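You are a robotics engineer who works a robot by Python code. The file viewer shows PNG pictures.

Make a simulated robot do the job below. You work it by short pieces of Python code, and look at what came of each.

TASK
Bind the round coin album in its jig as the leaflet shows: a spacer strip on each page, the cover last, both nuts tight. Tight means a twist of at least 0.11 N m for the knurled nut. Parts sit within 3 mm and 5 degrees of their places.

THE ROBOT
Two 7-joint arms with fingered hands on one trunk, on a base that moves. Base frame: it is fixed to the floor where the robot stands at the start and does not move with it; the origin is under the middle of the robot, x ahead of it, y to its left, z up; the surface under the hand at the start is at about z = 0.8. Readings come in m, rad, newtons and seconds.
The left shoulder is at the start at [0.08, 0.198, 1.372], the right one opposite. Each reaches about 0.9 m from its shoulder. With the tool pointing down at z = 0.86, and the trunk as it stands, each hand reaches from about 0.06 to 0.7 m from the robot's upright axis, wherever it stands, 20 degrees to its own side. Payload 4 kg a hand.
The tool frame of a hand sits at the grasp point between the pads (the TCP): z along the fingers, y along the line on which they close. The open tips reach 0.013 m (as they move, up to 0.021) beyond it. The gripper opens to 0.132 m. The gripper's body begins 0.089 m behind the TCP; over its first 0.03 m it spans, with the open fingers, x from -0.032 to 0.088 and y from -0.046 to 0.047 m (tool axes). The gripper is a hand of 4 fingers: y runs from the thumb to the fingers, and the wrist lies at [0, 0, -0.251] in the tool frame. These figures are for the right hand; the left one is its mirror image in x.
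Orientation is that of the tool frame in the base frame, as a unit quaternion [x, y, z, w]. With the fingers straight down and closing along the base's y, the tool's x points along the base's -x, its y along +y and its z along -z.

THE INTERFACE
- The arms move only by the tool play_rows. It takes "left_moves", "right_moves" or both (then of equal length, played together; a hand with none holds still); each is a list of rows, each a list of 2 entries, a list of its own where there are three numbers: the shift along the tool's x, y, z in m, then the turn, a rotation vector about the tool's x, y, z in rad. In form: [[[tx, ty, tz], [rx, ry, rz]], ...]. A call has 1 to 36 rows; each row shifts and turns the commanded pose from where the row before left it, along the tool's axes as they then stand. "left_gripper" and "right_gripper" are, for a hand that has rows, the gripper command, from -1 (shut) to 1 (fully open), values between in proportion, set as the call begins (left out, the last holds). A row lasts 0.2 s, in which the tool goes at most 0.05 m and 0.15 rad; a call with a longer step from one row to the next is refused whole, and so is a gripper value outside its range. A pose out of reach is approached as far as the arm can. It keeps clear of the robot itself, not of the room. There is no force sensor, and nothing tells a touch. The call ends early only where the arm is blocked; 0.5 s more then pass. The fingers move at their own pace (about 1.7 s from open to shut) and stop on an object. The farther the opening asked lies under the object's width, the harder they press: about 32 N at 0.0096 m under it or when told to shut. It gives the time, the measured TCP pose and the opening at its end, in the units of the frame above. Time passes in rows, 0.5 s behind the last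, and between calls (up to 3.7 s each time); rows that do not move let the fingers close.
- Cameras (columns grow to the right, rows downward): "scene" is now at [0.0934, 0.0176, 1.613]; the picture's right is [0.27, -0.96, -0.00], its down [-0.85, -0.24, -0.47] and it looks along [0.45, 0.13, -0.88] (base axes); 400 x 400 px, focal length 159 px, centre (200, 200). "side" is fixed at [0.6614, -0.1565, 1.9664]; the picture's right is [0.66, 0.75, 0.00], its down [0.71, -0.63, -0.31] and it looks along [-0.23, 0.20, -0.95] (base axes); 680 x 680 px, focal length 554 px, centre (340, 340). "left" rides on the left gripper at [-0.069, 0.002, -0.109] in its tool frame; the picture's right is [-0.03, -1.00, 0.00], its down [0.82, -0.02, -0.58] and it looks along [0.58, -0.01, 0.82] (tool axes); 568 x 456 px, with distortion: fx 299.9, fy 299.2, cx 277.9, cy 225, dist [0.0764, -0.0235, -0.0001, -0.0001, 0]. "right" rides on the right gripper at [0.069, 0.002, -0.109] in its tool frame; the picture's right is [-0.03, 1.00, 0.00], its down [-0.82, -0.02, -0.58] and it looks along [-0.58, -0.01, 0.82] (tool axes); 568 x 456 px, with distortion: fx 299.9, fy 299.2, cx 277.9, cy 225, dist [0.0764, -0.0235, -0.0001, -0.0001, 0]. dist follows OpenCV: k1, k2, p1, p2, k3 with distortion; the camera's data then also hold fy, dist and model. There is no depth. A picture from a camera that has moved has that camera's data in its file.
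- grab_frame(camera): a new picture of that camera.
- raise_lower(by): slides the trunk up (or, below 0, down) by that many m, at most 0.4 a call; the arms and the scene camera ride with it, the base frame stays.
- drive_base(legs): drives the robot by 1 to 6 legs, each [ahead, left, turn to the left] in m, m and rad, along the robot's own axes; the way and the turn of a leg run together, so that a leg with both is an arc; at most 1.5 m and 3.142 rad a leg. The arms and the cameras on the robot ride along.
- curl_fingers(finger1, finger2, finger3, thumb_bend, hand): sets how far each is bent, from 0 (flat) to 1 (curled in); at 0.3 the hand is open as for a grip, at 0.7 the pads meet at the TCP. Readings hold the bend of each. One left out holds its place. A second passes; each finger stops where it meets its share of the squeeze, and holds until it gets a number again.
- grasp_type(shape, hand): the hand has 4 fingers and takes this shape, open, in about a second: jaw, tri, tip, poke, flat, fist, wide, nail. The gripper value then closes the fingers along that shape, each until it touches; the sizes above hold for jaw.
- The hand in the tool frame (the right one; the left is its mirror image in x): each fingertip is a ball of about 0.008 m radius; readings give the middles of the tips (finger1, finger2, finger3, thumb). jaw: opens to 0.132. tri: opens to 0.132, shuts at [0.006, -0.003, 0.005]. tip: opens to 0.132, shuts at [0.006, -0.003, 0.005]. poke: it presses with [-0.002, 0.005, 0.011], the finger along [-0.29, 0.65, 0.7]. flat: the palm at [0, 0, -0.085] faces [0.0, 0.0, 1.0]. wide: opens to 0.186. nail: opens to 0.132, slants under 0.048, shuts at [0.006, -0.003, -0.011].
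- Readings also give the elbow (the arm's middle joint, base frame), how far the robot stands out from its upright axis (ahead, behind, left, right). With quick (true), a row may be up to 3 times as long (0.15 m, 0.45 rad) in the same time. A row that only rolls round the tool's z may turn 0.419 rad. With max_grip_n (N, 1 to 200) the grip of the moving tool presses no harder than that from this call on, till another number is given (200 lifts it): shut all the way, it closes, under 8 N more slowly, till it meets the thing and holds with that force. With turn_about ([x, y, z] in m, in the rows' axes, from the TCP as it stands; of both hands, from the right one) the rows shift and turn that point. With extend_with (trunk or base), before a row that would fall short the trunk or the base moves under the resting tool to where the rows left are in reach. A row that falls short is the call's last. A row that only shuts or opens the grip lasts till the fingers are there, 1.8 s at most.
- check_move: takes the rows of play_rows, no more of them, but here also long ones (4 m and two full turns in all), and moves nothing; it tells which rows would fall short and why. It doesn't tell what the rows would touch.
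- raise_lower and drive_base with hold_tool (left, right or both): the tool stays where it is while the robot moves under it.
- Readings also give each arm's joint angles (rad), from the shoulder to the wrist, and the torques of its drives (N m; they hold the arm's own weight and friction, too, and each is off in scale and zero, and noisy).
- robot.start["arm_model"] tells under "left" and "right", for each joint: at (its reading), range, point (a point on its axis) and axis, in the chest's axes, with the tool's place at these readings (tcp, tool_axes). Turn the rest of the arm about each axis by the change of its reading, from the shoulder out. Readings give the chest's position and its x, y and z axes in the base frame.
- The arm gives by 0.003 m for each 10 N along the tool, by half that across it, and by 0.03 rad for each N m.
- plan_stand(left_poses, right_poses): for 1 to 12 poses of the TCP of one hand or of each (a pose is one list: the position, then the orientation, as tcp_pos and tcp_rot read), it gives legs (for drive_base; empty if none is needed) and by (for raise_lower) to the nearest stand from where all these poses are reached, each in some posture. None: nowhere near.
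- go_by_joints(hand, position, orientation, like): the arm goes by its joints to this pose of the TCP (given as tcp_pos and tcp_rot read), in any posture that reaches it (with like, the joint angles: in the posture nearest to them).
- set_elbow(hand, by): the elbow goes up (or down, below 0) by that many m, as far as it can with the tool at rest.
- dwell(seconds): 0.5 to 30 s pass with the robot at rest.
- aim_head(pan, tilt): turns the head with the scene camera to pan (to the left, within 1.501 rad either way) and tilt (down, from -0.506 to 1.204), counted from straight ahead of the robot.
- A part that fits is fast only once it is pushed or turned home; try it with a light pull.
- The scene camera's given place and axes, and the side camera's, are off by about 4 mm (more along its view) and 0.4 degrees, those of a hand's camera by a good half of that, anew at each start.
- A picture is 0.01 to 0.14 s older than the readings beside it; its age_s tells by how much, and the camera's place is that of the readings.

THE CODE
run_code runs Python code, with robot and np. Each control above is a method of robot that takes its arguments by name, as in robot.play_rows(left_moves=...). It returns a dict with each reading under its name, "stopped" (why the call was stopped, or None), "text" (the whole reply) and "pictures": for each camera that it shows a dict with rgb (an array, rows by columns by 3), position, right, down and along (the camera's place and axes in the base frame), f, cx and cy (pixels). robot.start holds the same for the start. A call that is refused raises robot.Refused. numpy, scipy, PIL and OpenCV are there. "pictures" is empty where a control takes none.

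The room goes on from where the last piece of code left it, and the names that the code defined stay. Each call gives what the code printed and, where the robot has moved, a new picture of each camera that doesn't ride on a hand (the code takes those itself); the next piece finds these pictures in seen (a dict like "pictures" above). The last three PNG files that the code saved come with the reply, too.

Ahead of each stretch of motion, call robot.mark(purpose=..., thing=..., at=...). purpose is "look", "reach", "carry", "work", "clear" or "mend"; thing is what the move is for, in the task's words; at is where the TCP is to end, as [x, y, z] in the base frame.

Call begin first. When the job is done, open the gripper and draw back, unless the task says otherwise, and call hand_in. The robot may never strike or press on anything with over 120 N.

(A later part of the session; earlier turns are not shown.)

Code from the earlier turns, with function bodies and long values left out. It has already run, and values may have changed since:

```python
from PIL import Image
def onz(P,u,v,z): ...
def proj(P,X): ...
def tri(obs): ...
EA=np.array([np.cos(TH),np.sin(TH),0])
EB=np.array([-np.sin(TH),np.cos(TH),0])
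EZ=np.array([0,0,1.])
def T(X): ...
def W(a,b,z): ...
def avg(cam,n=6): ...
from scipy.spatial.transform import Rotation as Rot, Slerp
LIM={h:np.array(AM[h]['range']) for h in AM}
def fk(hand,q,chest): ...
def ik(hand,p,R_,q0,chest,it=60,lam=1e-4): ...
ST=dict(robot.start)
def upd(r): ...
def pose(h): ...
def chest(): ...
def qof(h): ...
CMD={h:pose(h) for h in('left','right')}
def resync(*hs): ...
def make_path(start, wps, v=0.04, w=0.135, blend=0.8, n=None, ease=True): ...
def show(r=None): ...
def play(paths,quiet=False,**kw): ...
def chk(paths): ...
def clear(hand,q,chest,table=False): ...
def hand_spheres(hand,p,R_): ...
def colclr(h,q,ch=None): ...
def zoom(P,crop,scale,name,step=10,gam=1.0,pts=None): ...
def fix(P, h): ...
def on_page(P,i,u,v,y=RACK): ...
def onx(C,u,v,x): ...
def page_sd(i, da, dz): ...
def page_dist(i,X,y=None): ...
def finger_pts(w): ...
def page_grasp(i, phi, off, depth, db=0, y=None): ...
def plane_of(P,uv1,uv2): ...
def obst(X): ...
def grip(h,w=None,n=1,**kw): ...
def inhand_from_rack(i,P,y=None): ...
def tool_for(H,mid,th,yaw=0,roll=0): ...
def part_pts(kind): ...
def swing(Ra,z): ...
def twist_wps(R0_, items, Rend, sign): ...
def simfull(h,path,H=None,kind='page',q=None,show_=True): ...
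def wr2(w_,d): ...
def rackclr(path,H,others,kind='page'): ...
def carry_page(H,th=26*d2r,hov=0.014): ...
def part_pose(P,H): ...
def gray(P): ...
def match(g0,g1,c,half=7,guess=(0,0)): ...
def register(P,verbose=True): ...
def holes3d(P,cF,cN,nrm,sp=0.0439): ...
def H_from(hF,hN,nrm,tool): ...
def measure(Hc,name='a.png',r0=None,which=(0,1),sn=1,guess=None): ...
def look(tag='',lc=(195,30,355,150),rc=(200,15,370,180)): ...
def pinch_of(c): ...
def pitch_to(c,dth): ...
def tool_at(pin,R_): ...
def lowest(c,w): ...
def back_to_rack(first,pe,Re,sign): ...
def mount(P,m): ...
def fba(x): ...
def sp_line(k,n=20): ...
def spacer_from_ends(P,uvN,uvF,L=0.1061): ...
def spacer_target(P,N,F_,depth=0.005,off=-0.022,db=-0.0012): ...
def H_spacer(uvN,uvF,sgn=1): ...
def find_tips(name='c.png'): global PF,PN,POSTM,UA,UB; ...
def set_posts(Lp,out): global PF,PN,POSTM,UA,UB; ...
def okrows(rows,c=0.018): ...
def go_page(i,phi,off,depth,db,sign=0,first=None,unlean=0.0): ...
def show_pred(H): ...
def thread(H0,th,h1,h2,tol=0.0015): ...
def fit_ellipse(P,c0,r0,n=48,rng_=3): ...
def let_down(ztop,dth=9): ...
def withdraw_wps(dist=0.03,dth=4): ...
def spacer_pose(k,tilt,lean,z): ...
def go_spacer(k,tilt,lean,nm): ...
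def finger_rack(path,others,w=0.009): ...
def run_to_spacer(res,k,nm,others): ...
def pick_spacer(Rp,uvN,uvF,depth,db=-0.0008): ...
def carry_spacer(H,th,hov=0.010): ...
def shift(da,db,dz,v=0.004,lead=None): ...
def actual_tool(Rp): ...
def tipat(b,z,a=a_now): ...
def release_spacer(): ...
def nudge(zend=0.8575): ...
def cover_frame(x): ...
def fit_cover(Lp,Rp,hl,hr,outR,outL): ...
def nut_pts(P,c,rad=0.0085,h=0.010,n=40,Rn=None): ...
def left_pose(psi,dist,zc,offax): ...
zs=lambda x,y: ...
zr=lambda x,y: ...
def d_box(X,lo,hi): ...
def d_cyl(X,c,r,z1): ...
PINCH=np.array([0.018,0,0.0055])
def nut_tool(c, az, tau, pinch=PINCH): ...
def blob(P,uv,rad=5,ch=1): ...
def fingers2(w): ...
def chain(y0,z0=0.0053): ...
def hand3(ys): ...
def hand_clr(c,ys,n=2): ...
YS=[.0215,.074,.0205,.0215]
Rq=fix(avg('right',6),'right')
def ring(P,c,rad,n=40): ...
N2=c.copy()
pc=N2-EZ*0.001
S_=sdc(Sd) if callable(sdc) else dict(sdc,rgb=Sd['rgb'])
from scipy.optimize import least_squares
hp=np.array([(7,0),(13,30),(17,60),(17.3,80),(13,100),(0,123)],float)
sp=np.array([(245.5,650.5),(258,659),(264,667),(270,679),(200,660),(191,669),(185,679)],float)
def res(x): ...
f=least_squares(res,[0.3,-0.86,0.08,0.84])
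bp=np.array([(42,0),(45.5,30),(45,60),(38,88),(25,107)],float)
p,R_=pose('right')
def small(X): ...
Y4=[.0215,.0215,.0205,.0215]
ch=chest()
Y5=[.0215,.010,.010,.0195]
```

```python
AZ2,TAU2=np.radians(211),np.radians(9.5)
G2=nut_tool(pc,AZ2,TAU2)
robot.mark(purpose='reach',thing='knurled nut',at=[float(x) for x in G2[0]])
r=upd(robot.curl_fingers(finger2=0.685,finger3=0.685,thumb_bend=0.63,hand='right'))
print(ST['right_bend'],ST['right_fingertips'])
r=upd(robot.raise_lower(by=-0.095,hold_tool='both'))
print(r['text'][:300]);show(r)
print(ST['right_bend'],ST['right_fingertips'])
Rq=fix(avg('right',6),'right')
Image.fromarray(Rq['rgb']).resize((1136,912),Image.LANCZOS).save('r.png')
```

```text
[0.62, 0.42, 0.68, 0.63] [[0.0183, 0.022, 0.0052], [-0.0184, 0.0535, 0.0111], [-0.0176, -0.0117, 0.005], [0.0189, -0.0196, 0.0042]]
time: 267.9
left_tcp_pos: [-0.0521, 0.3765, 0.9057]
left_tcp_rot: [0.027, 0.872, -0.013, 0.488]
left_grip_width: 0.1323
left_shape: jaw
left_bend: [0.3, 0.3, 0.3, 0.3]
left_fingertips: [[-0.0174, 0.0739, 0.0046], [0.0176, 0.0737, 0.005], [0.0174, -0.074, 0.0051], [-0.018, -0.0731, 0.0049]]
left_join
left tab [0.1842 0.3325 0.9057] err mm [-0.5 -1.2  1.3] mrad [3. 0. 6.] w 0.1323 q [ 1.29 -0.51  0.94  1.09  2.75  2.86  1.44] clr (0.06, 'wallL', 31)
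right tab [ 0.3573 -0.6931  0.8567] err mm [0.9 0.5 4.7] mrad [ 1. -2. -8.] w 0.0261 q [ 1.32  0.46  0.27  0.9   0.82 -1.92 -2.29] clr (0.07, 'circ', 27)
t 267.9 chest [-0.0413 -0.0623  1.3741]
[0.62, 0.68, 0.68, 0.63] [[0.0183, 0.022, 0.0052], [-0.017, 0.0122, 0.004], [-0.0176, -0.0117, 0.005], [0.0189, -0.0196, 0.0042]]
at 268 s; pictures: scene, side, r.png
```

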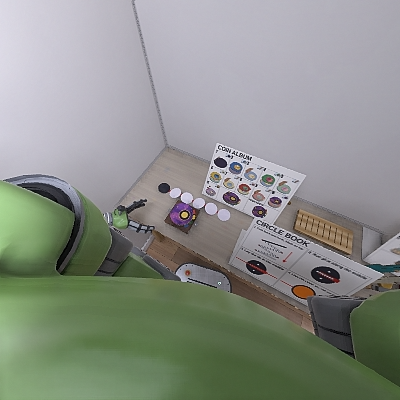

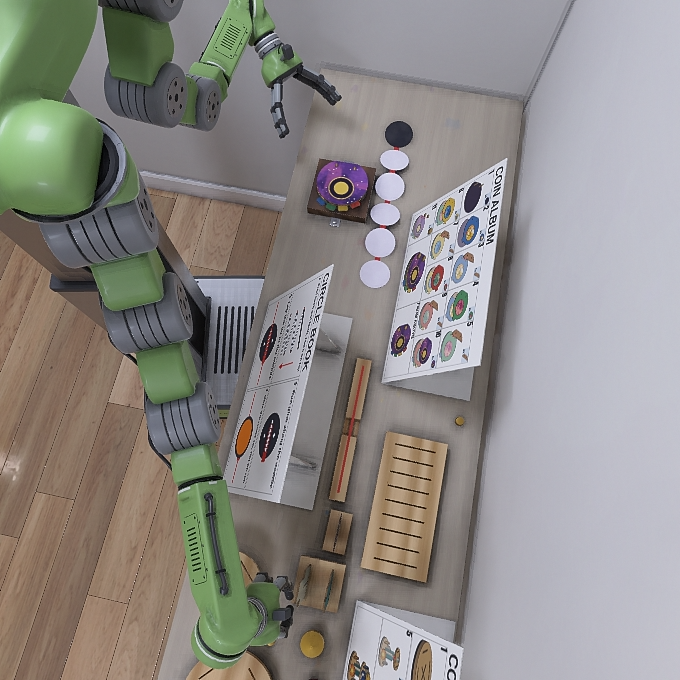

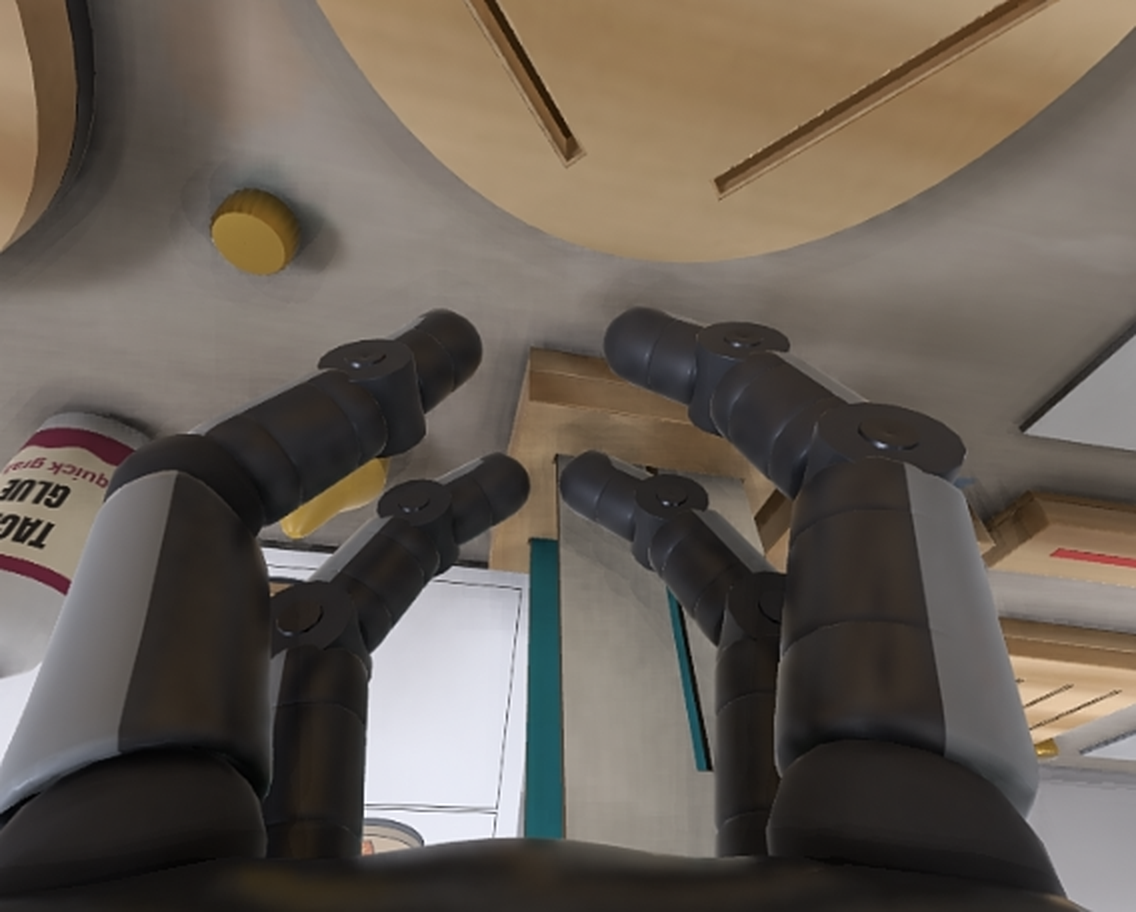

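```python
print(r['text']);print(r['stopped'])
```

```text
time: 267.9
left_tcp_pos: [-0.0521, 0.3765, 0.9057]
left_tcp_rot: [0.027, 0.872, -0.013, 0.488]
left_grip_width: 0.1323
left_shape: jaw
left_bend: [0.3, 0.3, 0.3, 0.3]
left_fingertips: [[-0.0174, 0.0739, 0.0046], [0.0176, 0.0737, 0.005], [0.0174, -0.074, 0.0051], [-0.018, -0.0731, 0.0049]]
left_joint angles: [1.288, -0.513, 0.941, 1.091, 2.751, 2.857, 1.438]
left_joint torques: [0.37, 4.88, 9.77, 4.92, 0.8, 0.8, -0.02]
left_elbow: [-0.105, 0.1325, 1.0907]
right_tcp_pos: [0.7017, -0.3401, 0.8567]
right_tcp_rot: [-0.423, 0.901, 0.042, 0.092]
right_grip_width: 0.0261
right_shape: fingers
right_bend: [0.62, 0.68, 0.68, 0.63]
right_fingertips: [[0.0183, 0.022, 0.0052], [-0.017, 0.0122, 0.004], [-0.0176, -0.0117, 0.005], [0.0189, -0.0196, 0.0042]]
right_joint angles: [1.318, 0.461, 0.272, 0.895, 0.82, -1.923, -2.288]
right_joint torques: [1.14, 15.39, 11.24, 6.91, 0.14, 0.05, -0.05]
right_elbow: [0.3935, -0.2412, 1.1209]
right hand out of reach, approached as far as the arm can: row 1
trunk travel left (down, up): [-0.784, 0.056]
robot x, y, heading: [-0.0001, -0.0726, 0.849]
stands out: [0.383, 0.275, 0.563, 0.764]
chest position: [0.0043, -0.0746, 1.3741]
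chest axes: [[0.6599, 0.7514, -0.0007], [-0.7514, 0.6599, 0.001], [0.0012, -0.0001, 1.0]]
head pan, tilt: [0.274, 1.084]
None
at 268 s; pictures: none, as the robot has not moved
```

```python
p,R_=pose('left');C,rr=hand_spheres('left',p,R_);X=T(np.array(C));rr=np.array(rr)
print('left lowest',(X[:,2]-rr).min());print(np.round(X[[8,12,16,20]],3))
ch=chest()
for dz in (-0.045,-0.055,-0.06):
    ch2=(ch[0]+EZ*dz,ch[1])
    for sg in (0,2):
        R2=G2[1]@Rot.from_rotvec([np.radians(sg),0,0]).as_matrix();cc=(pc-R2@PINCH,R2)
        q,e=ik('right',*cc,qof('right'),ch2,it=150);print(dz,sg,round(e,4),np.round(q,2),hand_clr(cc,[.022,.012,.012,.0196],3),T(R2[:,1])[2])
```

```text
left lowest 0.8794712847174277
[[0.147 0.267 0.918]
 [0.242 0.38  0.919]
 [0.132 0.279 0.887]
 [0.228 0.392 0.888]]
-0.045 0 0.0022 [ 1.34  1.16 -0.21  0.33  0.62 -1.54 -2.84] [(0.0054, 'turn2', 82), (0.007, 'cone', 53), (0.0118, 'turn', 14)] 6.938893903907228e-18
-0.045 2 0.0001 [ 1.34  0.96 -0.05  0.48  0.67 -1.65 -2.78] [(0.0057, 'turn2', 81), (0.0072, 'cone', 53), (0.01, 'turn', 15)] -0.03442087109857279
-0.055 0 0.0002 [ 1.34  1.07 -0.11  0.39  0.66 -1.64 -2.79] [(0.0054, 'turn2', 82), (0.007, 'cone', 53), (0.0118, 'turn', 14)] 6.938893903907228e-18
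-0.055 2 0.0 [ 1.34  0.92  0.    0.53  0.69 -1.72 -2.74] [(0.0057, 'turn2', 81), (0.0072, 'cone', 53), (0.01, 'turn', 15)] -0.03442087109857279
-0.06 0 0.0002 [ 1.34  1.03 -0.07  0.43  0.68 -1.69 -2.76] [(0.0054, 'turn2', 82), (0.007, 'cone', 53), (0.0118, 'turn', 14)] 6.938893903907228e-18
-0.06 2 0.0 [ 1.34  0.9   0.02  0.55  0.71 -1.75 -2.72] [(0.0057, 'turn2', 81), (0.0072, 'cone', 53), (0.01, 'turn', 15)] -0.03442087109857279
at 268 s; pictures: none, as the robot has not moved
```

```python
r=upd(robot.raise_lower(by=-0.055,hold_tool='right'))
print([l for l in r['text'].split('\n') if 'reach' in l or 'stop' in l]);show(r)
print(robot.check_move(right_moves=[[[0,0,0],[0,0,0]]])['text'][:400])
```

```text
[]
left tab [0.1844 0.3312 0.8509] err mm [ -0.3  -2.5 -53.5] mrad [3. 0. 6.] w 0.1323 q [ 1.29 -0.49  0.89  1.12  2.74  2.86  1.44] clr (0.055, 'table', 4)
right tab [ 0.357  -0.6932  0.8566] err mm [0.5 0.4 4.6] mrad [ 1. -2. -8.] w 0.0261 q [ 1.32  0.43  0.35  1.    0.94 -2.14 -2.14] clr (0.058, 'circ', 27)
t 269.5 chest [-0.0413 -0.0613  1.3225]
every row is in reach
right fingertips at the last pose, as now bent (base frame): [[0.675, -0.34, 0.849], [0.705, -0.319, 0.857], [0.722, -0.333, 0.857], [0.706, -0.367, 0.849]]
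at 269 s; pictures: scene, side
```

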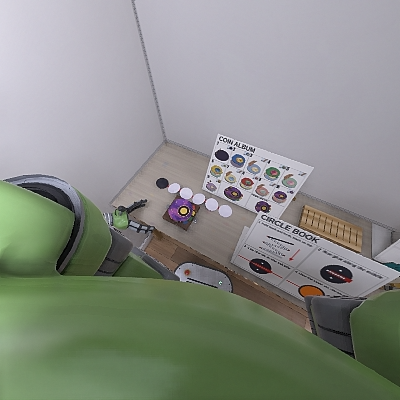

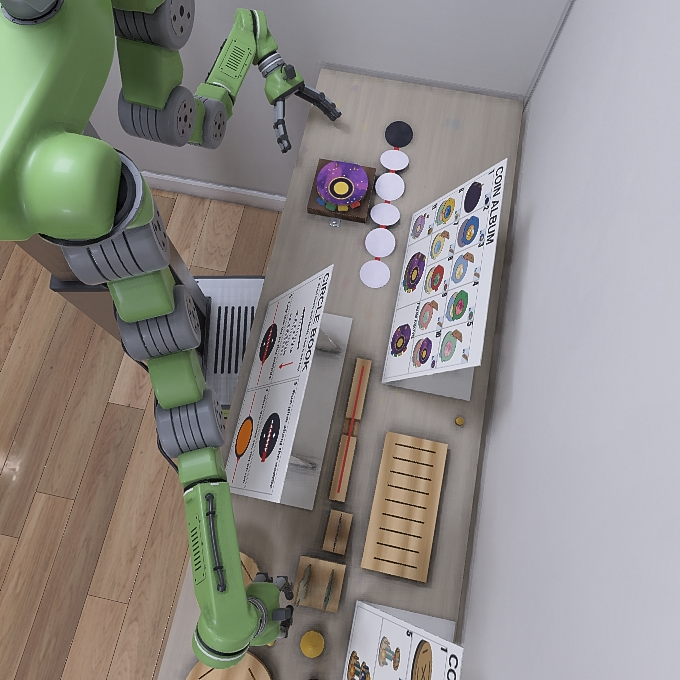

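```python
resync()
YS=[.022,.012,.012,.0196]
R2=G2[1]@Rot.from_rotvec([np.radians(1.0),0,0]).as_matrix();G2=(pc-R2@PINCH,R2)
H2=(G2[0]+EZ*0.018,G2[1])
path=make_path(CMD['right'],[(G2[0]+EZ*0.036+W(-0.002,0.012,0),G2[1]),H2],v=0.018,blend=0.7)
for cc in path: print(np.round(T(cc[0]),4),hand_clr(cc,YS,2))
rows=simfull('right',path,None,show_=3)
chk({'right':path+[G2]})
```

```text
[ 0.3574 -0.6965  0.8567] [(0.0088, 'turn', 3), (0.0099, 'card', 104)]
[ 0.3586 -0.7069  0.8568] [(0.0081, 'turn', 4), (0.0112, 'card', 24)]
[ 0.3605 -0.7222  0.857 ] [(0.01, 'turn', 5), (0.0177, 'card', 27)]
[ 0.3624 -0.7373  0.8557] [(0.0139, 'turn', 7), (0.0143, 'cone', 58)]
[ 0.364  -0.7489  0.8494] [(0.0114, 'cone', 48), (0.0167, 'turn', 7)]
[ 0.365  -0.7551  0.842 ] [(0.0085, 'cone', 50), (0.014, 'turn2', 76)]
[ 0.3652 -0.7569  0.8394] [(0.0079, 'cone', 50), (0.0118, 'turn2', 76)]
0 [ 0.357 -0.696  0.857] (0.057, 'circ', 27) part 9 0 col 0.128 e 0.000 dq 0.03 [ 1.32  0.45  0.34  0.98  0.93 -2.13 -2.17]
3 [ 0.362 -0.737  0.856] (0.073, 'circ', 26) part 9 0 col 0.163 e 0.000 dq 0.13 [ 1.33  0.73  0.15  0.76  0.83 -2.   -2.51]
6 [ 0.365 -0.757  0.839] (0.082, 'table', 4) part 9 0 col 0.184 e 0.000 dq 0.03 [ 1.34  0.94 -0.02  0.56  0.72 -1.79 -2.7 ]
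rows 7 min clr (0.057, 'circ', 27) part 9 col 0.128 e 0.0001 dq 0.13
every row is in reach
right fingertips at the last pose, as now bent (base frame): [[0.72, -0.394, 0.814], [0.743, -0.365, 0.821], [0.763, -0.374, 0.821], [0.758, -0.411, 0.815]]
at 269 s; pictures: scene, side
```

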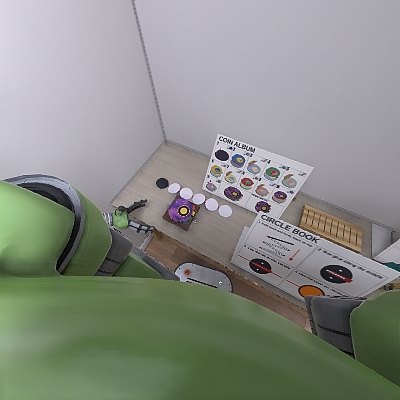

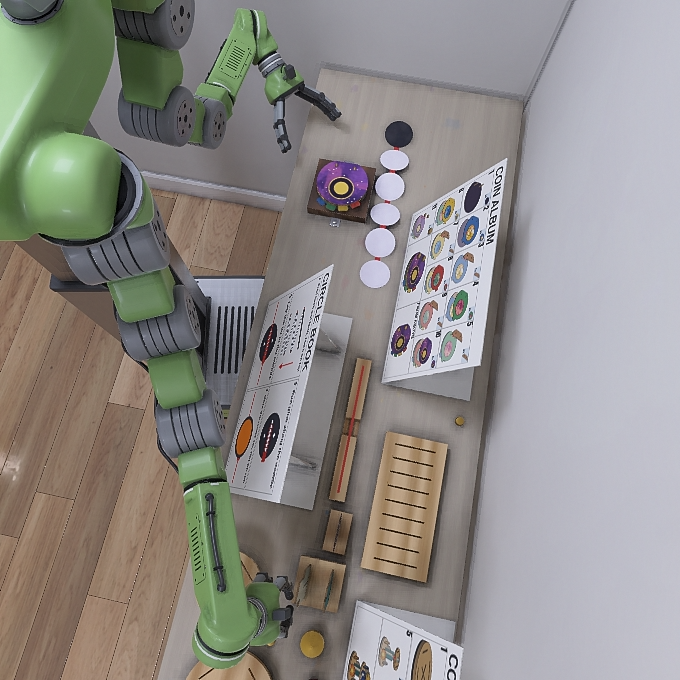

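```python
path=make_path(CMD['right'],[(G2[0]+EZ*0.038+W(-0.001,0.012,0),G2[1]),H2],v=0.012,blend=0.7)
r=play({'right':path})
Rq2=fix(avg('right',6),'right')
Image.fromarray(Rq2['rgb']).resize((1136,912),Image.LANCZOS).save('r.png')
print(proj(Rq2,N2))
u,v=proj(Rq2,N2).astype(int)
zoom(Rq2,(u-60,v-45,u+60,v+55),8,'z.png',step=10,gam=0.8,pts=np.vstack([ring(Rq2,N2,0.0077),ring(Rq2,N2-EZ*0.009,0.0088)]))
```

```text
left tab [0.1844 0.3314 0.8507] err mm [ 0.   0.2 -0.2] mrad [-3.  1. -1.] w 0.1323 q [ 1.29 -0.49  0.89  1.12  2.74  2.86  1.44] clr (0.055, 'table', 4)
right tab [ 0.3657 -0.7568  0.8396] err mm [0.4 0.1 0.2] mrad [ 1. -1.  6.] w 0.0261 q [ 1.34  0.94 -0.02  0.56  0.73 -1.79 -2.7 ] clr (0.082, 'table', 4)
t 271.7 chest [-0.0411 -0.0617  1.3225]
[273.6524 152.9679]
at 272 s; pictures: scene, side, r.png, z.png
```

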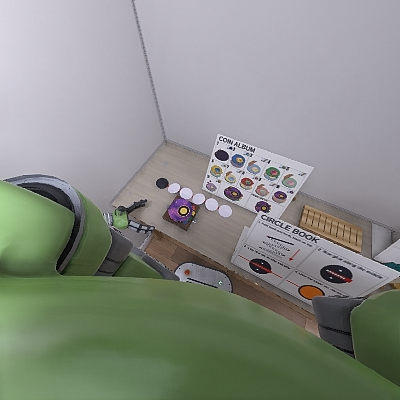

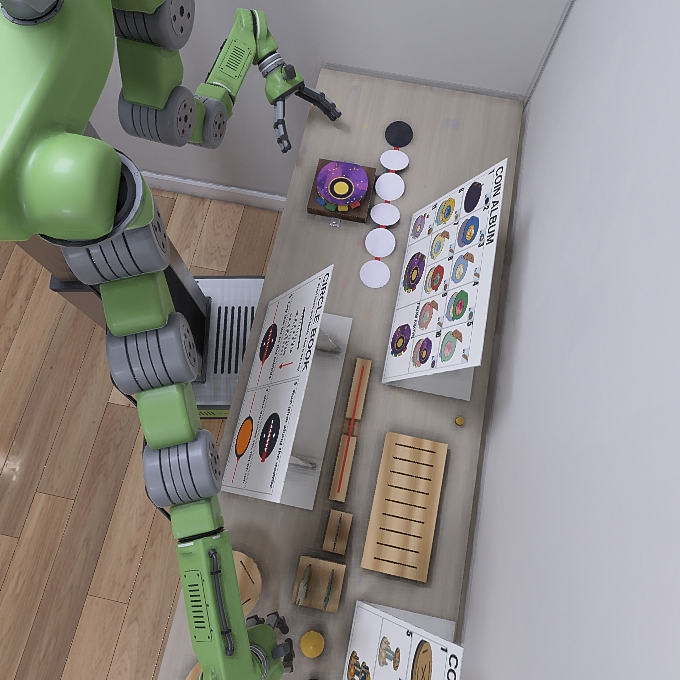

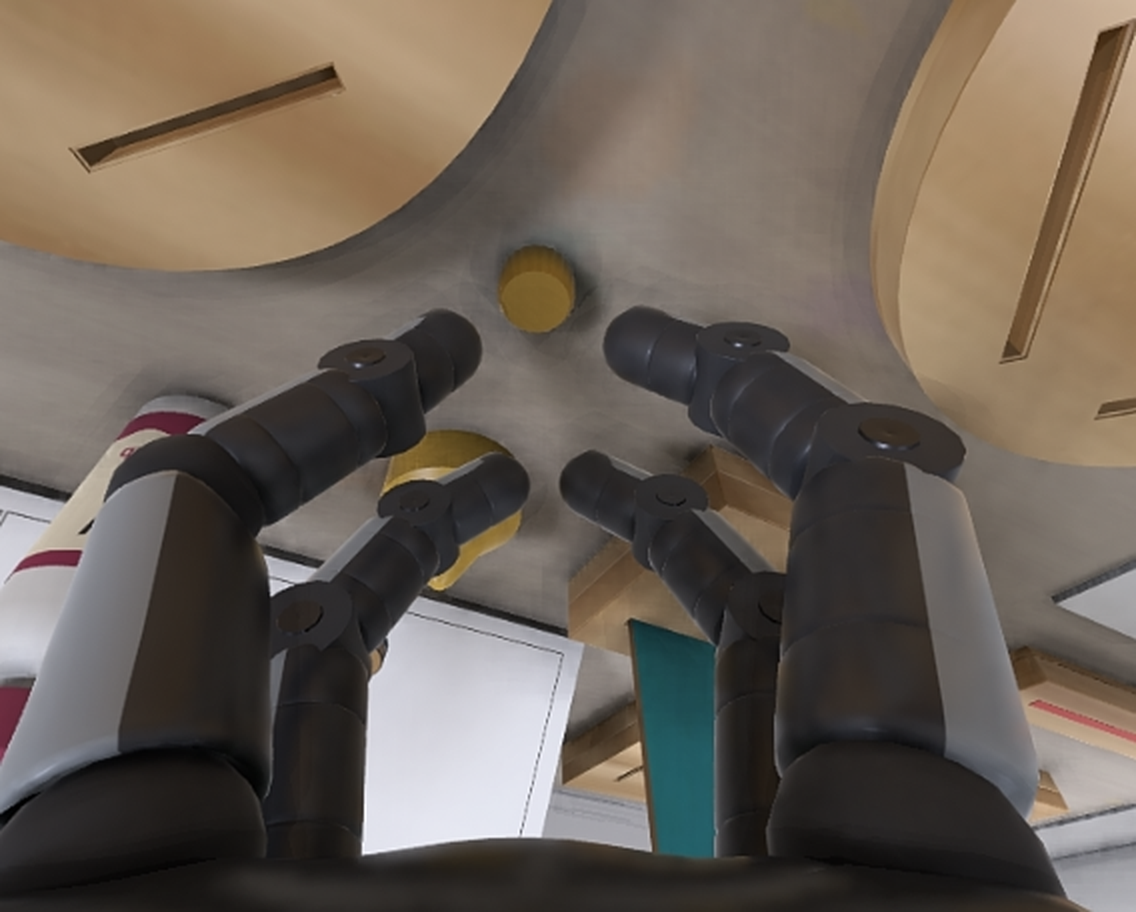

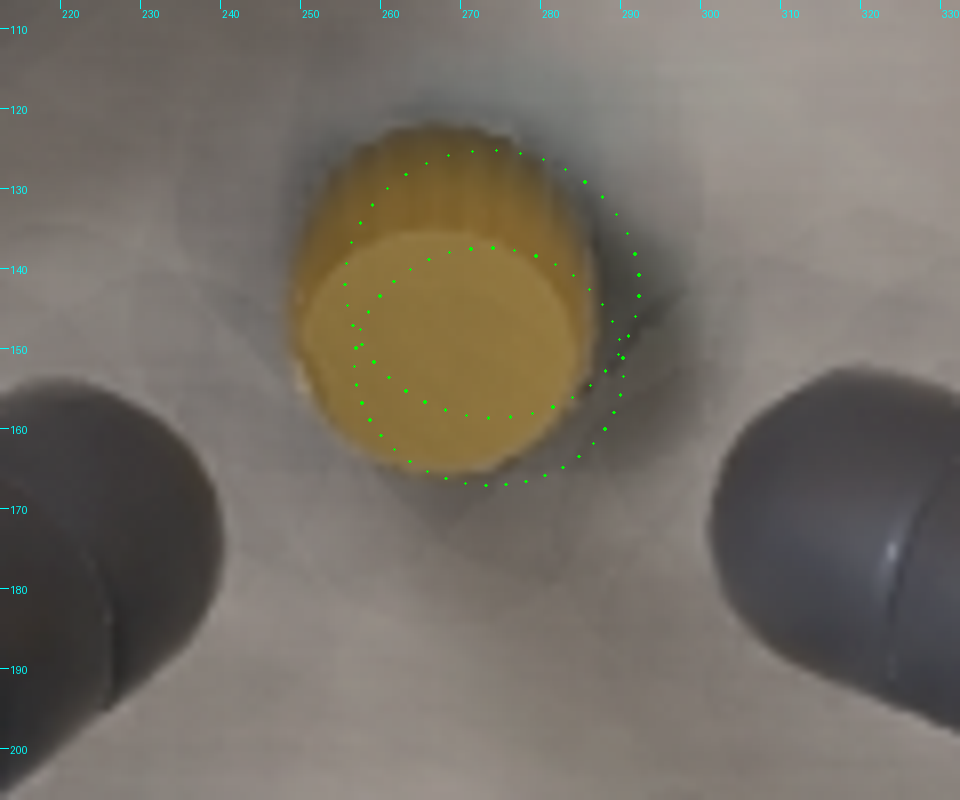

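```python
zoom(Rq,(95,85,165,155),10,'z2.png',step=10,gam=0.8)
def topfit(P,uv,rad=26):
    u,v=int(uv[0]),int(uv[1]);im=P['rgb'][v-rad:v+rad+1,u-rad:u+rad+1].astype(float)
    c0=im[rad-3:rad+4,rad-3:rad+4].mean((0,1))
    from scipy import ndimage as ndi
    d=np.linalg.norm((im-c0)*[0.6,1,1.2],axis=2);m=d<14;lab,n=ndi.label(ndi.binary_opening(m,iterations=2));m=ndi.binary_fill_holes(lab==lab[rad,rad])
    yy,xx=np.nonzero(m);return np.array([xx.mean()+u-rad,yy.mean()+v-rad]),m.sum(),np.c_[xx+u-rad,yy+v-rad]
a1=topfit(Rq,(124,121));a2=topfit(Rq2,(267,150));print(a1[:2],a2[:2])
tips=Rq2['toolp']+np.array(ST['right_fingertips'])@Rq2['toolR'].T
print(proj(Rq2,tips))
for z in (0.810,0.812,0.814,0.816,0.818,0.82):
    A=onz(Rq,*a1[0],z);B=onz(Rq2,*a2[0],z)
    XA=onz(Rq2,a2[2][:,0].astype(float),a2[2][:,1].astype(float),z)
    print(z,T(A),T(B),'rad',2*np.sqrt(np.linalg.eigvalsh(np.cov(XA[:,:2].T))))
```

```text
(array([124.7119, 121.4691]), np.int64(729)) (array([267.4679, 149.7603]), np.int64(780))
[[321.1309 172.5466]
 [293.2515 241.2429]
 [247.5295 241.8998]
 [220.791  174.6458]]
0.81 [ 0.354  -0.7664  0.81  ] [ 0.353  -0.7679  0.81  ] rad [0.0078 0.0079]
0.812 [ 0.3527 -0.7656  0.812 ] [ 0.3519 -0.7684  0.812 ] rad [0.0077 0.0078]
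0.814 [ 0.3514 -0.7648  0.814 ] [ 0.3508 -0.7689  0.814 ] rad [0.0076 0.0077]
0.816 [ 0.3501 -0.764   0.816 ] [ 0.3497 -0.7694  0.816 ] rad [0.0074 0.0075]
0.818 [ 0.3489 -0.7631  0.818 ] [ 0.3486 -0.7699  0.818 ] rad [0.0073 0.0074]
0.82 [ 0.3476 -0.7623  0.82  ] [ 0.3475 -0.7704  0.82  ] rad [0.0072 0.0073]
at 272 s; pictures: z2.png
```

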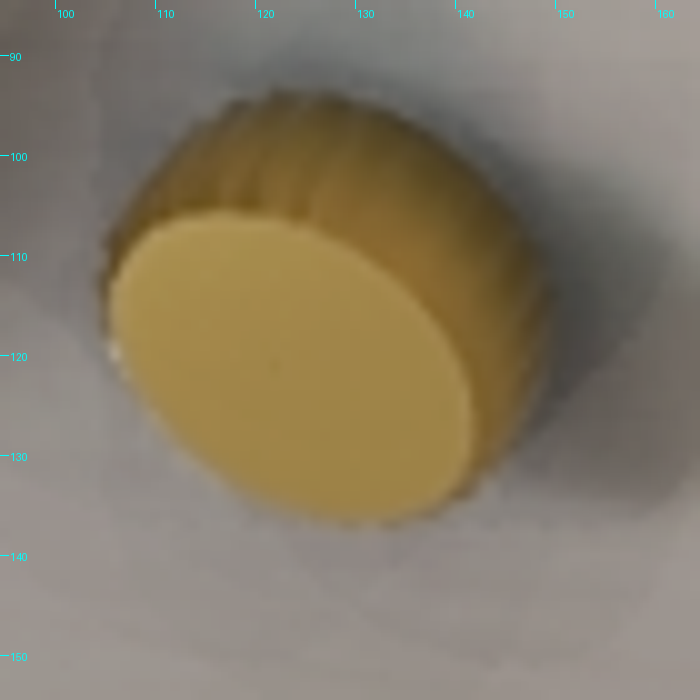

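```python
zoom(Rq,(240,50,400,220),6,'z.png',step=10,gam=0.7)
zoom(Rq2,(470,140,568,240),9,'z2.png',step=10,gam=0.7)
zoom(Rq2,(310,200,420,280),9,'z3.png',step=10,gam=0.7)
```

```text
at 272 s; pictures: z.png, z2.png, z3.png
```

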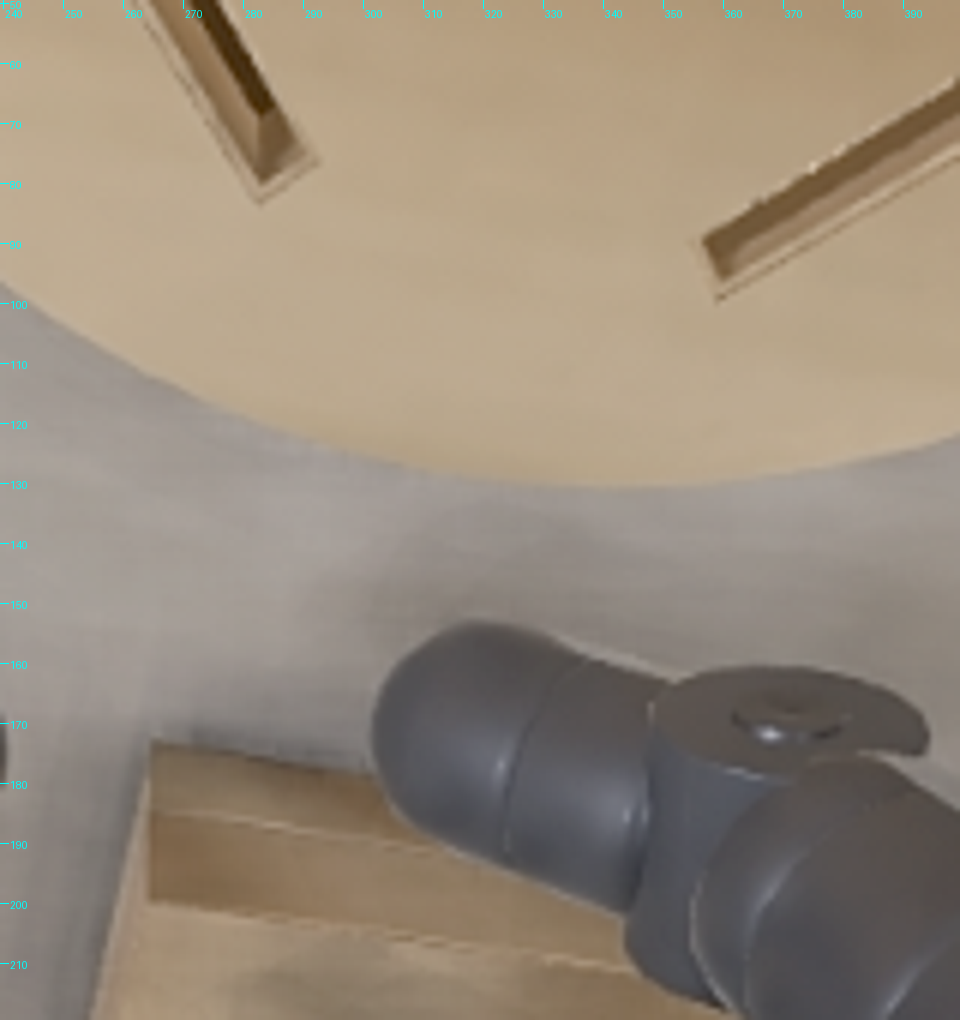

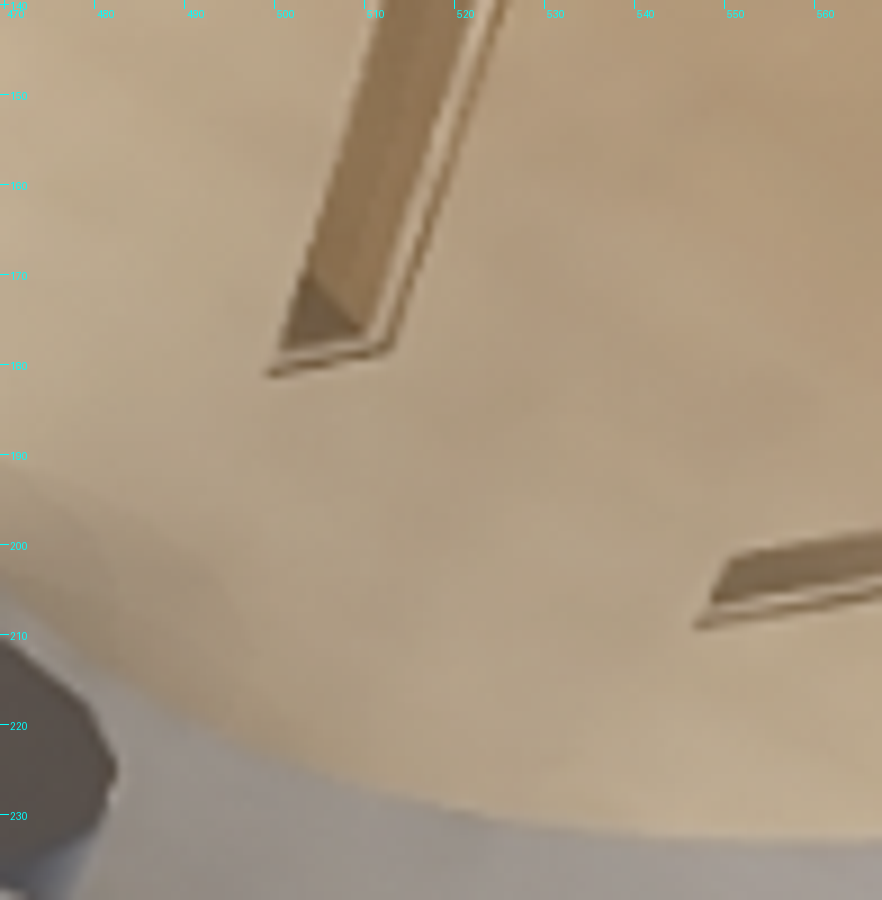

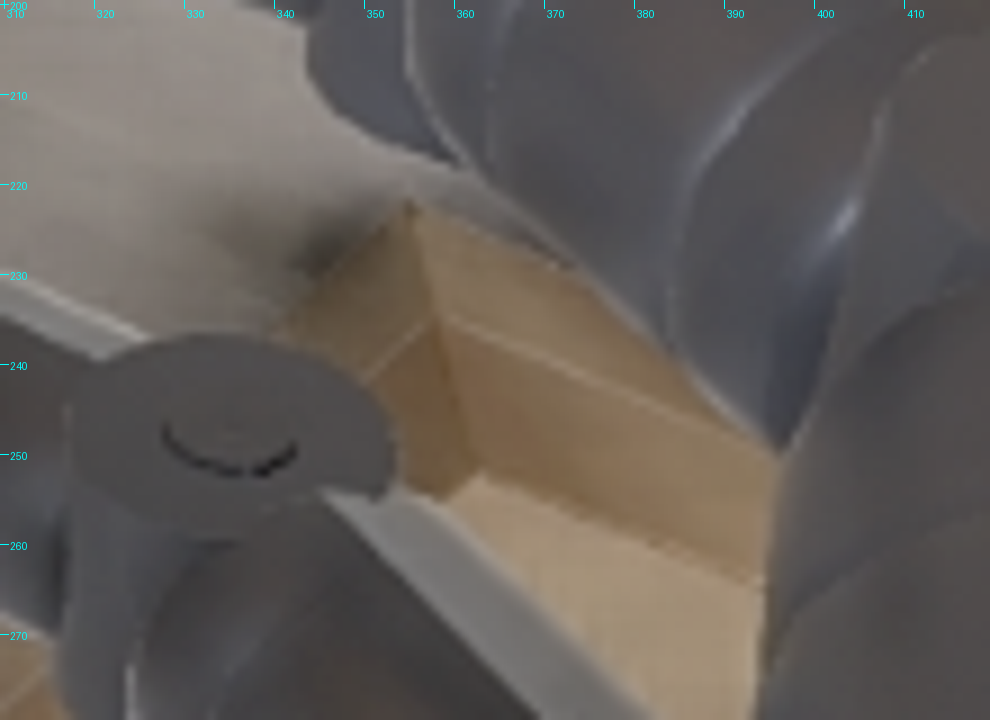

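```python
F={'nut':((124.7,121.5),(267.5,149.8)),'slotA1':((282.8,83.3),(499,181.2)),'slotA2':((292.6,76),(512.8,178.2)),'slotB':((359,99.6),(546.5,209.3)),'rackbot':((264.5,172.6),(355,221.5)),'racktop':((264.3,199.6),(362.7,252))}
for k,(a,b) in F.items():
    X,e=tri([(Rq,*a),(Rq2,*b)]);print(k,np.round(T(X),4),e)
def resb(x):
    Q=dict(Rq2);Rr=Rot.from_rotvec(x[:3]).as_matrix();Q['position']=Rq2['position']+x[3:6]
    for k in('right','down','along'):Q[k]=Rr@Rq2[k]
    out=[]
    for i,(a,b) in enumerate(F.values()):
        X=x[6+3*i:9+3*i];out+=list((proj(Rq,X)-a)/0.4)+list((proj(Q,X)-b)/0.4)
    return np.r_[out,x[:3]/0.004,x[3:6]/0.0008]
x0=np.r_[np.zeros(6),np.concatenate([tri([(Rq,*a),(Rq2,*b)])[0] for a,b in F.values()])]
f=least_squares(resb,x0,x_scale=0.001);print(np.round(f.x[:6],4),np.round(f.fun,1))
cov=np.linalg.inv(f.jac.T@f.jac)
for i,k in enumerate(F):print(k,np.round(T(f.x[6+3*i:9+3*i]),4),np.round(np.sqrt(np.diag(cov))[6+3*i:9+3*i],4))
```

```text
nut [ 0.3547 -0.7672  0.8079] [array([-0.11, -1.11]), array([-0.33,  1.06])]
slotA1 [ 0.3053 -0.6986  0.8454] [array([ 0.04, -0.85]), array([-0.44,  0.66])]
slotA2 [ 0.3023 -0.696   0.8456] [array([ 0.06, -1.05]), array([-0.55,  0.8 ])]
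slotB [ 0.3053 -0.6714  0.8455] [array([ 0.12, -0.75]), array([-0.4 ,  0.56])]
rackbot [ 0.3778 -0.6931  0.7988] [array([ 0.04, -0.52]), array([-0.18,  0.47])]
racktop [ 0.3782 -0.6925  0.8232] [array([ 0.04, -0.46]), array([-0.14,  0.43])]
[ 0.0005 -0.0025  0.0019  0.0004  0.0004  0.0001] [ 0.  -0.6 -0.2  0.5 -0.   0.2  0.1 -0.2  0.  -0.2 -0.1  0.2 -0.   0.1  0.  -0.1 -0.   0.1  0.  -0.1 -0.   0.2  0.1 -0.2  0.1 -0.6  0.5  0.5  0.5  0.2]
nut [ 0.3551 -0.7672  0.808 ] [0.0012 0.0002 0.0016]
slotA1 [ 0.3057 -0.6985  0.8453] [0.0003 0.0004 0.0012]
slotA2 [ 0.3026 -0.6959  0.8455] [0.0003 0.0004 0.0013]
slotB [ 0.3056 -0.6713  0.8454] [0.0002 0.0008 0.0014]
rackbot [ 0.3781 -0.6931  0.7989] [0.001  0.0011 0.0019]
racktop [ 0.3785 -0.6925  0.8233] [0.001  0.001  0.0015]
at 272 s; pictures: none, as the robot has not moved
```

```python
N2=onz(Rq2,267.5,149.8,0.810)
ft=np.array(ST['right_fingertips']);PIN=(ft[0]+ft[3])/2;print(PIN)
pm,Rm=Rq2['toolp'],Rq2['toolR']
tgt=N2+EZ*0.0005
d=tgt-(pm+Rm@PIN);print(T(d))
c0=CMD['right']
path=make_path(c0,[(c0[0]+d*[1,1,0.35],c0[1]),(c0[0]+d,c0[1])],v=0.006,blend=0.6)
chk({'right':path})
r=play({'right':path})
print(ST['right_fingertips'],ST['right_joint torques'])
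Rq3=fix(avg('right',6),'right')
a3=topfit(Rq3,proj(Rq3,N2));print(a3[:2],proj(Rq3,N2))
u,v=proj(Rq3,N2).astype(int)
zoom(Rq3,(u-80,v-55,u+80,v+55),7,'z.png',step=10,gam=0.8,pts=np.vstack([ring(Rq3,N2,0.0078),ring(Rq3,N2-EZ*0.009,0.0089)]))
print(T(Rq3['toolp']+Rq3['toolR']@PIN))
print(T(tri([(Rq2,*a2[0]),(Rq3,*a3[0])])[0]),T(tri([(Rq,*a1[0]),(Rq3,*a3[0])])[0]))
```

```text
[0.0186 0.0012 0.0047]
[ 0.0027 -0.0011 -0.0211]
every row is in reach
right fingertips at the last pose, as now bent (base frame): [[0.724, -0.394, 0.811], [0.746, -0.364, 0.817], [0.767, -0.373, 0.818], [0.761, -0.41, 0.812]]
left tab [0.1844 0.3314 0.8508] err mm [ 0.   0.2 -0.1] mrad [-3.  1. -1.] w 0.1323 q [ 1.29 -0.5   0.9   1.12  2.74  2.88  1.43] clr (0.056, 'table', 4)
right tab [ 0.3687 -0.7593  0.8183] err mm [ 0.7 -1.2  0. ] mrad [ 1. -3.  7.] w 0.0261 q [ 1.34  1.09 -0.15  0.4   0.65 -1.6  -2.8 ] clr (0.063, 'table', 4)
t 273.6 chest [-0.0423 -0.0618  1.3208]
[[0.0183, 0.022, 0.0052], [-0.0182, 0.0106, 0.0055], [-0.0176, -0.0117, 0.005], [0.0189, -0.0196, 0.0042]] [0.73, 18.39, 11.93, 6.79, 0.16, -0.11, -0.03]
(array([271.4967, 173.2378]), np.int64(900)) [268.2738 174.9711]
[ 0.3518 -0.7672  0.8101]
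[ 0.3554 -0.766   0.8047] [ 0.3534 -0.7666  0.809 ]
at 274 s; pictures: scene, side, z.png
```

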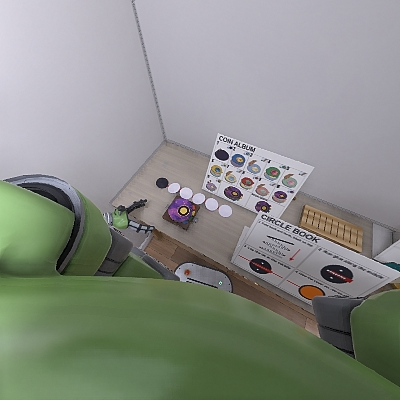

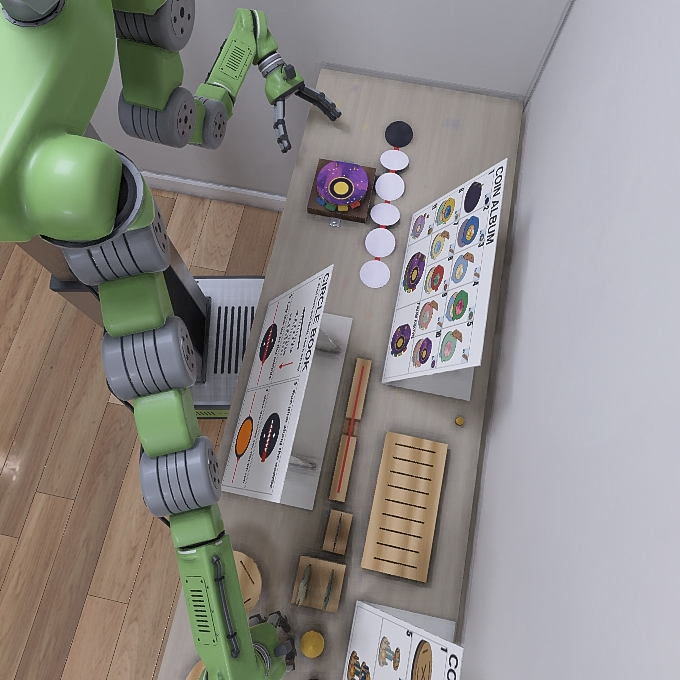

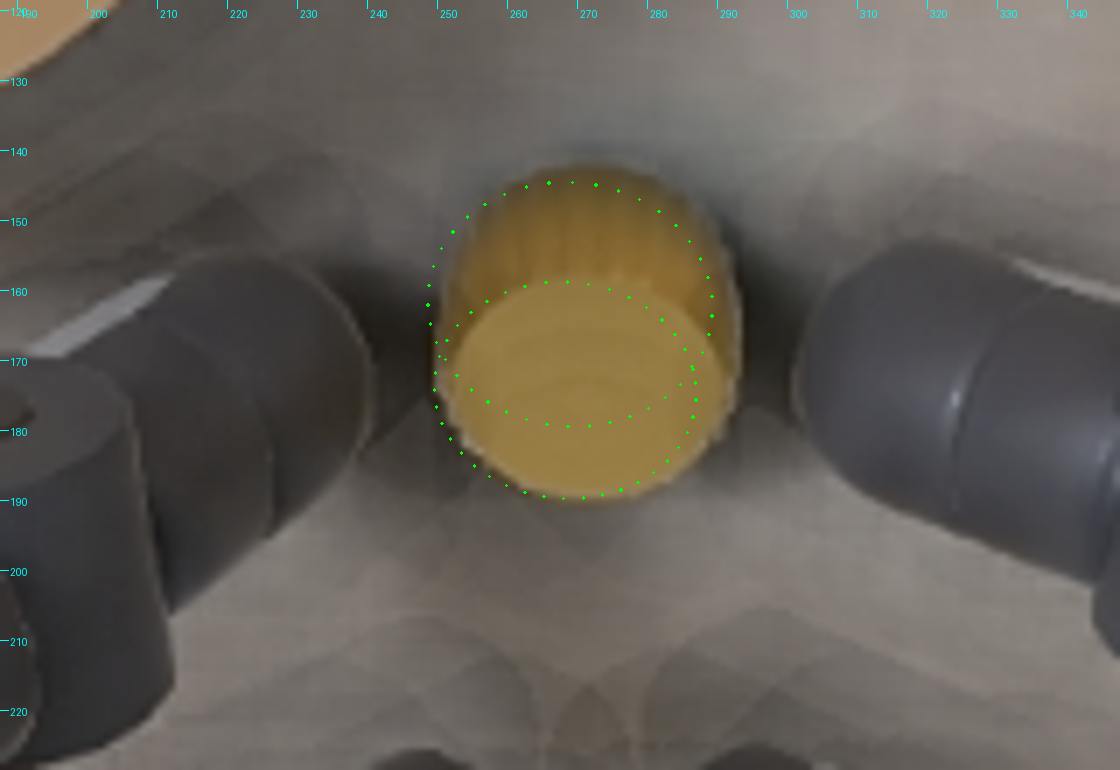

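```python
N2=onz(Rq3,271.3,174.5,0.8085);print(T(N2))
pm,Rm=Rq3['toolp'],Rq3['toolR']
d=N2-EZ*0.0015-(pm+Rm@PIN);print(T(d))
c0=CMD['right']
path=make_path(c0,[(c0[0]+d,c0[1])],v=0.003,blend=0.4)
r=play({'right':path})
print(ST['right_fingertips'],ST['right_joint torques'])
Rq4=fix(avg('right',4),'right')
a4=topfit(Rq4,proj(Rq4,N2));print(a4[:2],proj(Rq4,N2))
print('pinch',T(Rq4['toolp']+Rq4['toolR']@PIN),'nut in tool',(onz(Rq4,*a4[0],0.8085)-Rq4['toolp'])@Rq4['toolR'])
u,v=proj(Rq4,N2).astype(int)
zoom(Rq4,(u-80,v-55,u+80,v+55),7,'z.png',step=10,gam=0.8,pts=np.vstack([ring(Rq4,N2,0.008),ring(Rq4,N2-EZ*0.009,0.009)]))
```

```text
[ 0.3531 -0.7664  0.8085]
[ 0.0014  0.0008 -0.0031]
left tab [0.1841 0.3317 0.8506] err mm [-0.3  0.5 -0.3] mrad [-3.  3. -1.] w 0.1323 q [ 1.29 -0.5   0.9   1.12  2.74  2.87  1.43] clr (0.054, 'table', 4)
right tab [ 0.3706 -0.7583  0.818 ] err mm [ 1.3 -1.1  2.9] mrad [ 2.  0. -4.] w 0.0252 q [ 1.33  1.15 -0.19  0.33  0.62 -1.53 -2.84] clr (0.059, 'table', 4)
t 274.6 chest [-0.0429 -0.0605  1.3192]
[[0.018, 0.0213, 0.0038], [-0.0182, 0.0106, 0.0055], [-0.0176, -0.0117, 0.005], [0.0194, -0.0187, 0.0048]] [0.63, 17.37, 10.38, 5.49, 0.14, 0.12, -0.03]
(array([270.9681, 172.3983]), np.int64(939)) [272.0189 168.6959]
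pinch [ 0.3547 -0.7659  0.8097] nut in tool [0.0186 0.0011 0.0059]
at 275 s; pictures: scene, side, z.png
```

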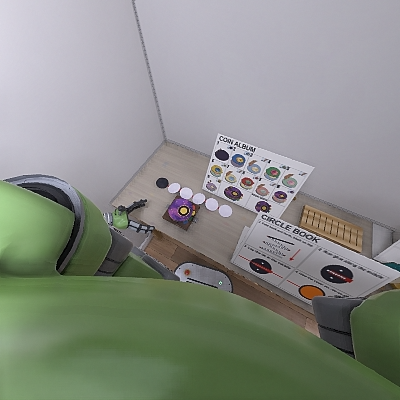

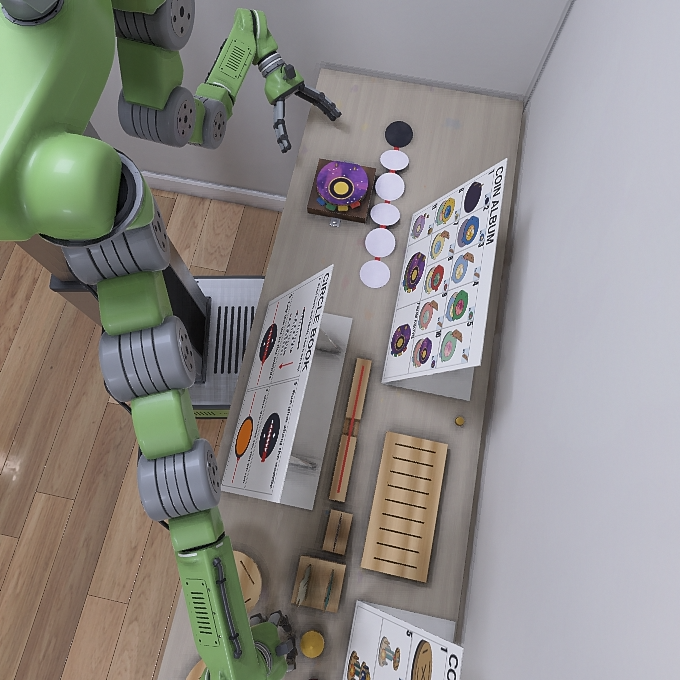

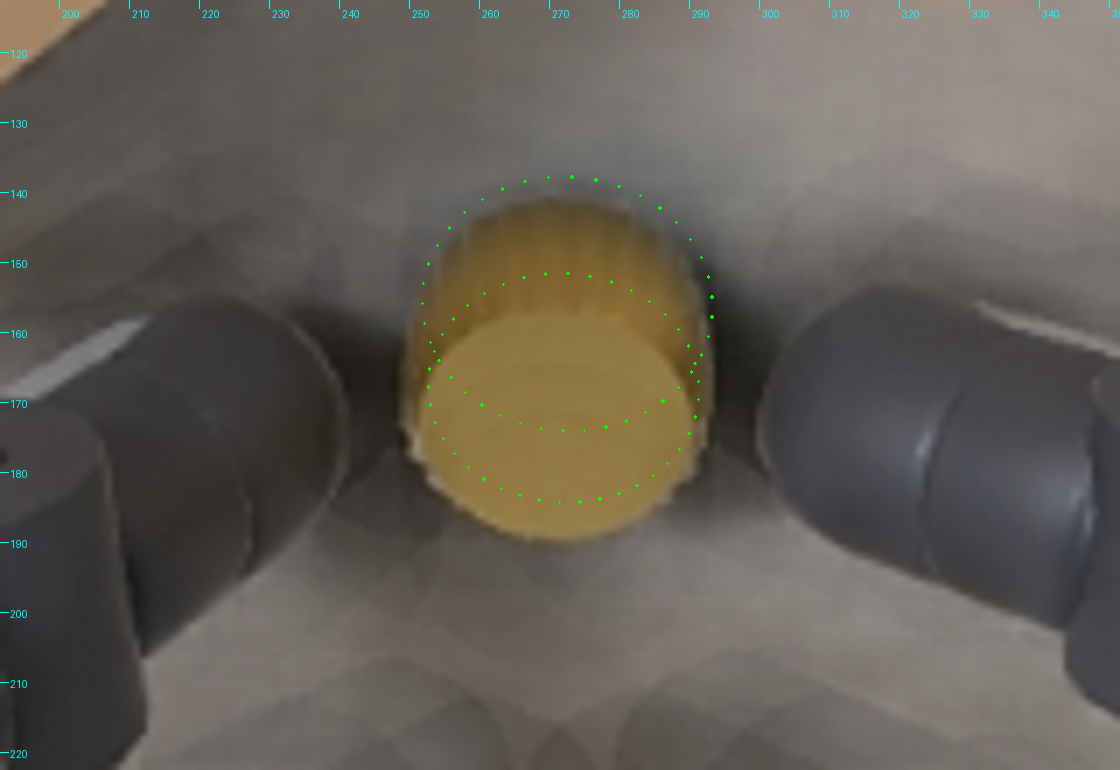

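```python
c0=CMD['right'];u2=np.cos(AZ2)*EA+np.sin(AZ2)*EB
r=play({'right':[(c0[0]+EZ*0.0018+u2*0.0012,c0[1])]},quiet=True)
print(ST['right_fingertips'],ST['right_joint torques'],T(pose('right')[0]))
r=upd(robot.curl_fingers(finger1=0.73,thumb_bend=0.73,hand='right'))
print(ST['right_bend'],ST['right_fingertips'],ST['right_joint torques']);show(r)
Rq5=fix(avg('right',4),'right')
zoom(Rq5,(191,115,351,225),7,'z.png',step=10,gam=0.8)
```

```text
[[0.0181, 0.021, 0.0049], [-0.0182, 0.0106, 0.0055], [-0.0176, -0.0117, 0.005], [0.0169, -0.0204, 0.0046]] [1.5, 17.91, 11.16, 6.51, 0.11, -0.05, -0.05] [ 0.3706 -0.7589  0.8181]
[0.6, 0.68, 0.68, 0.72] [[0.0188, 0.0242, 0.0058], [-0.0182, 0.0106, 0.0055], [-0.0176, -0.0117, 0.005], [0.0179, -0.0033, 0.0034]] [1.17, 16.77, 9.73, 4.97, 0.11, -0.41, 0.01]
left tab [0.1843 0.3315 0.8507] err mm [-0.1  0.3 -0.2] mrad [-1.  1. -2.] w 0.1323 q [ 1.29 -0.5   0.92  1.11  2.73  2.88  1.42] clr (0.055, 'table', 4)
right tab [ 0.3683 -0.7596  0.8189] err mm [ 0.  -1.7  2. ] mrad [-1.  1. -3.] w 0.014 q [ 1.34  1.13 -0.18  0.37  0.64 -1.58 -2.82] clr (0.062, 'table', 4)
t 276.5 chest [-0.0419 -0.0611  1.3184]
at 276 s; pictures: scene, side, z.png
```

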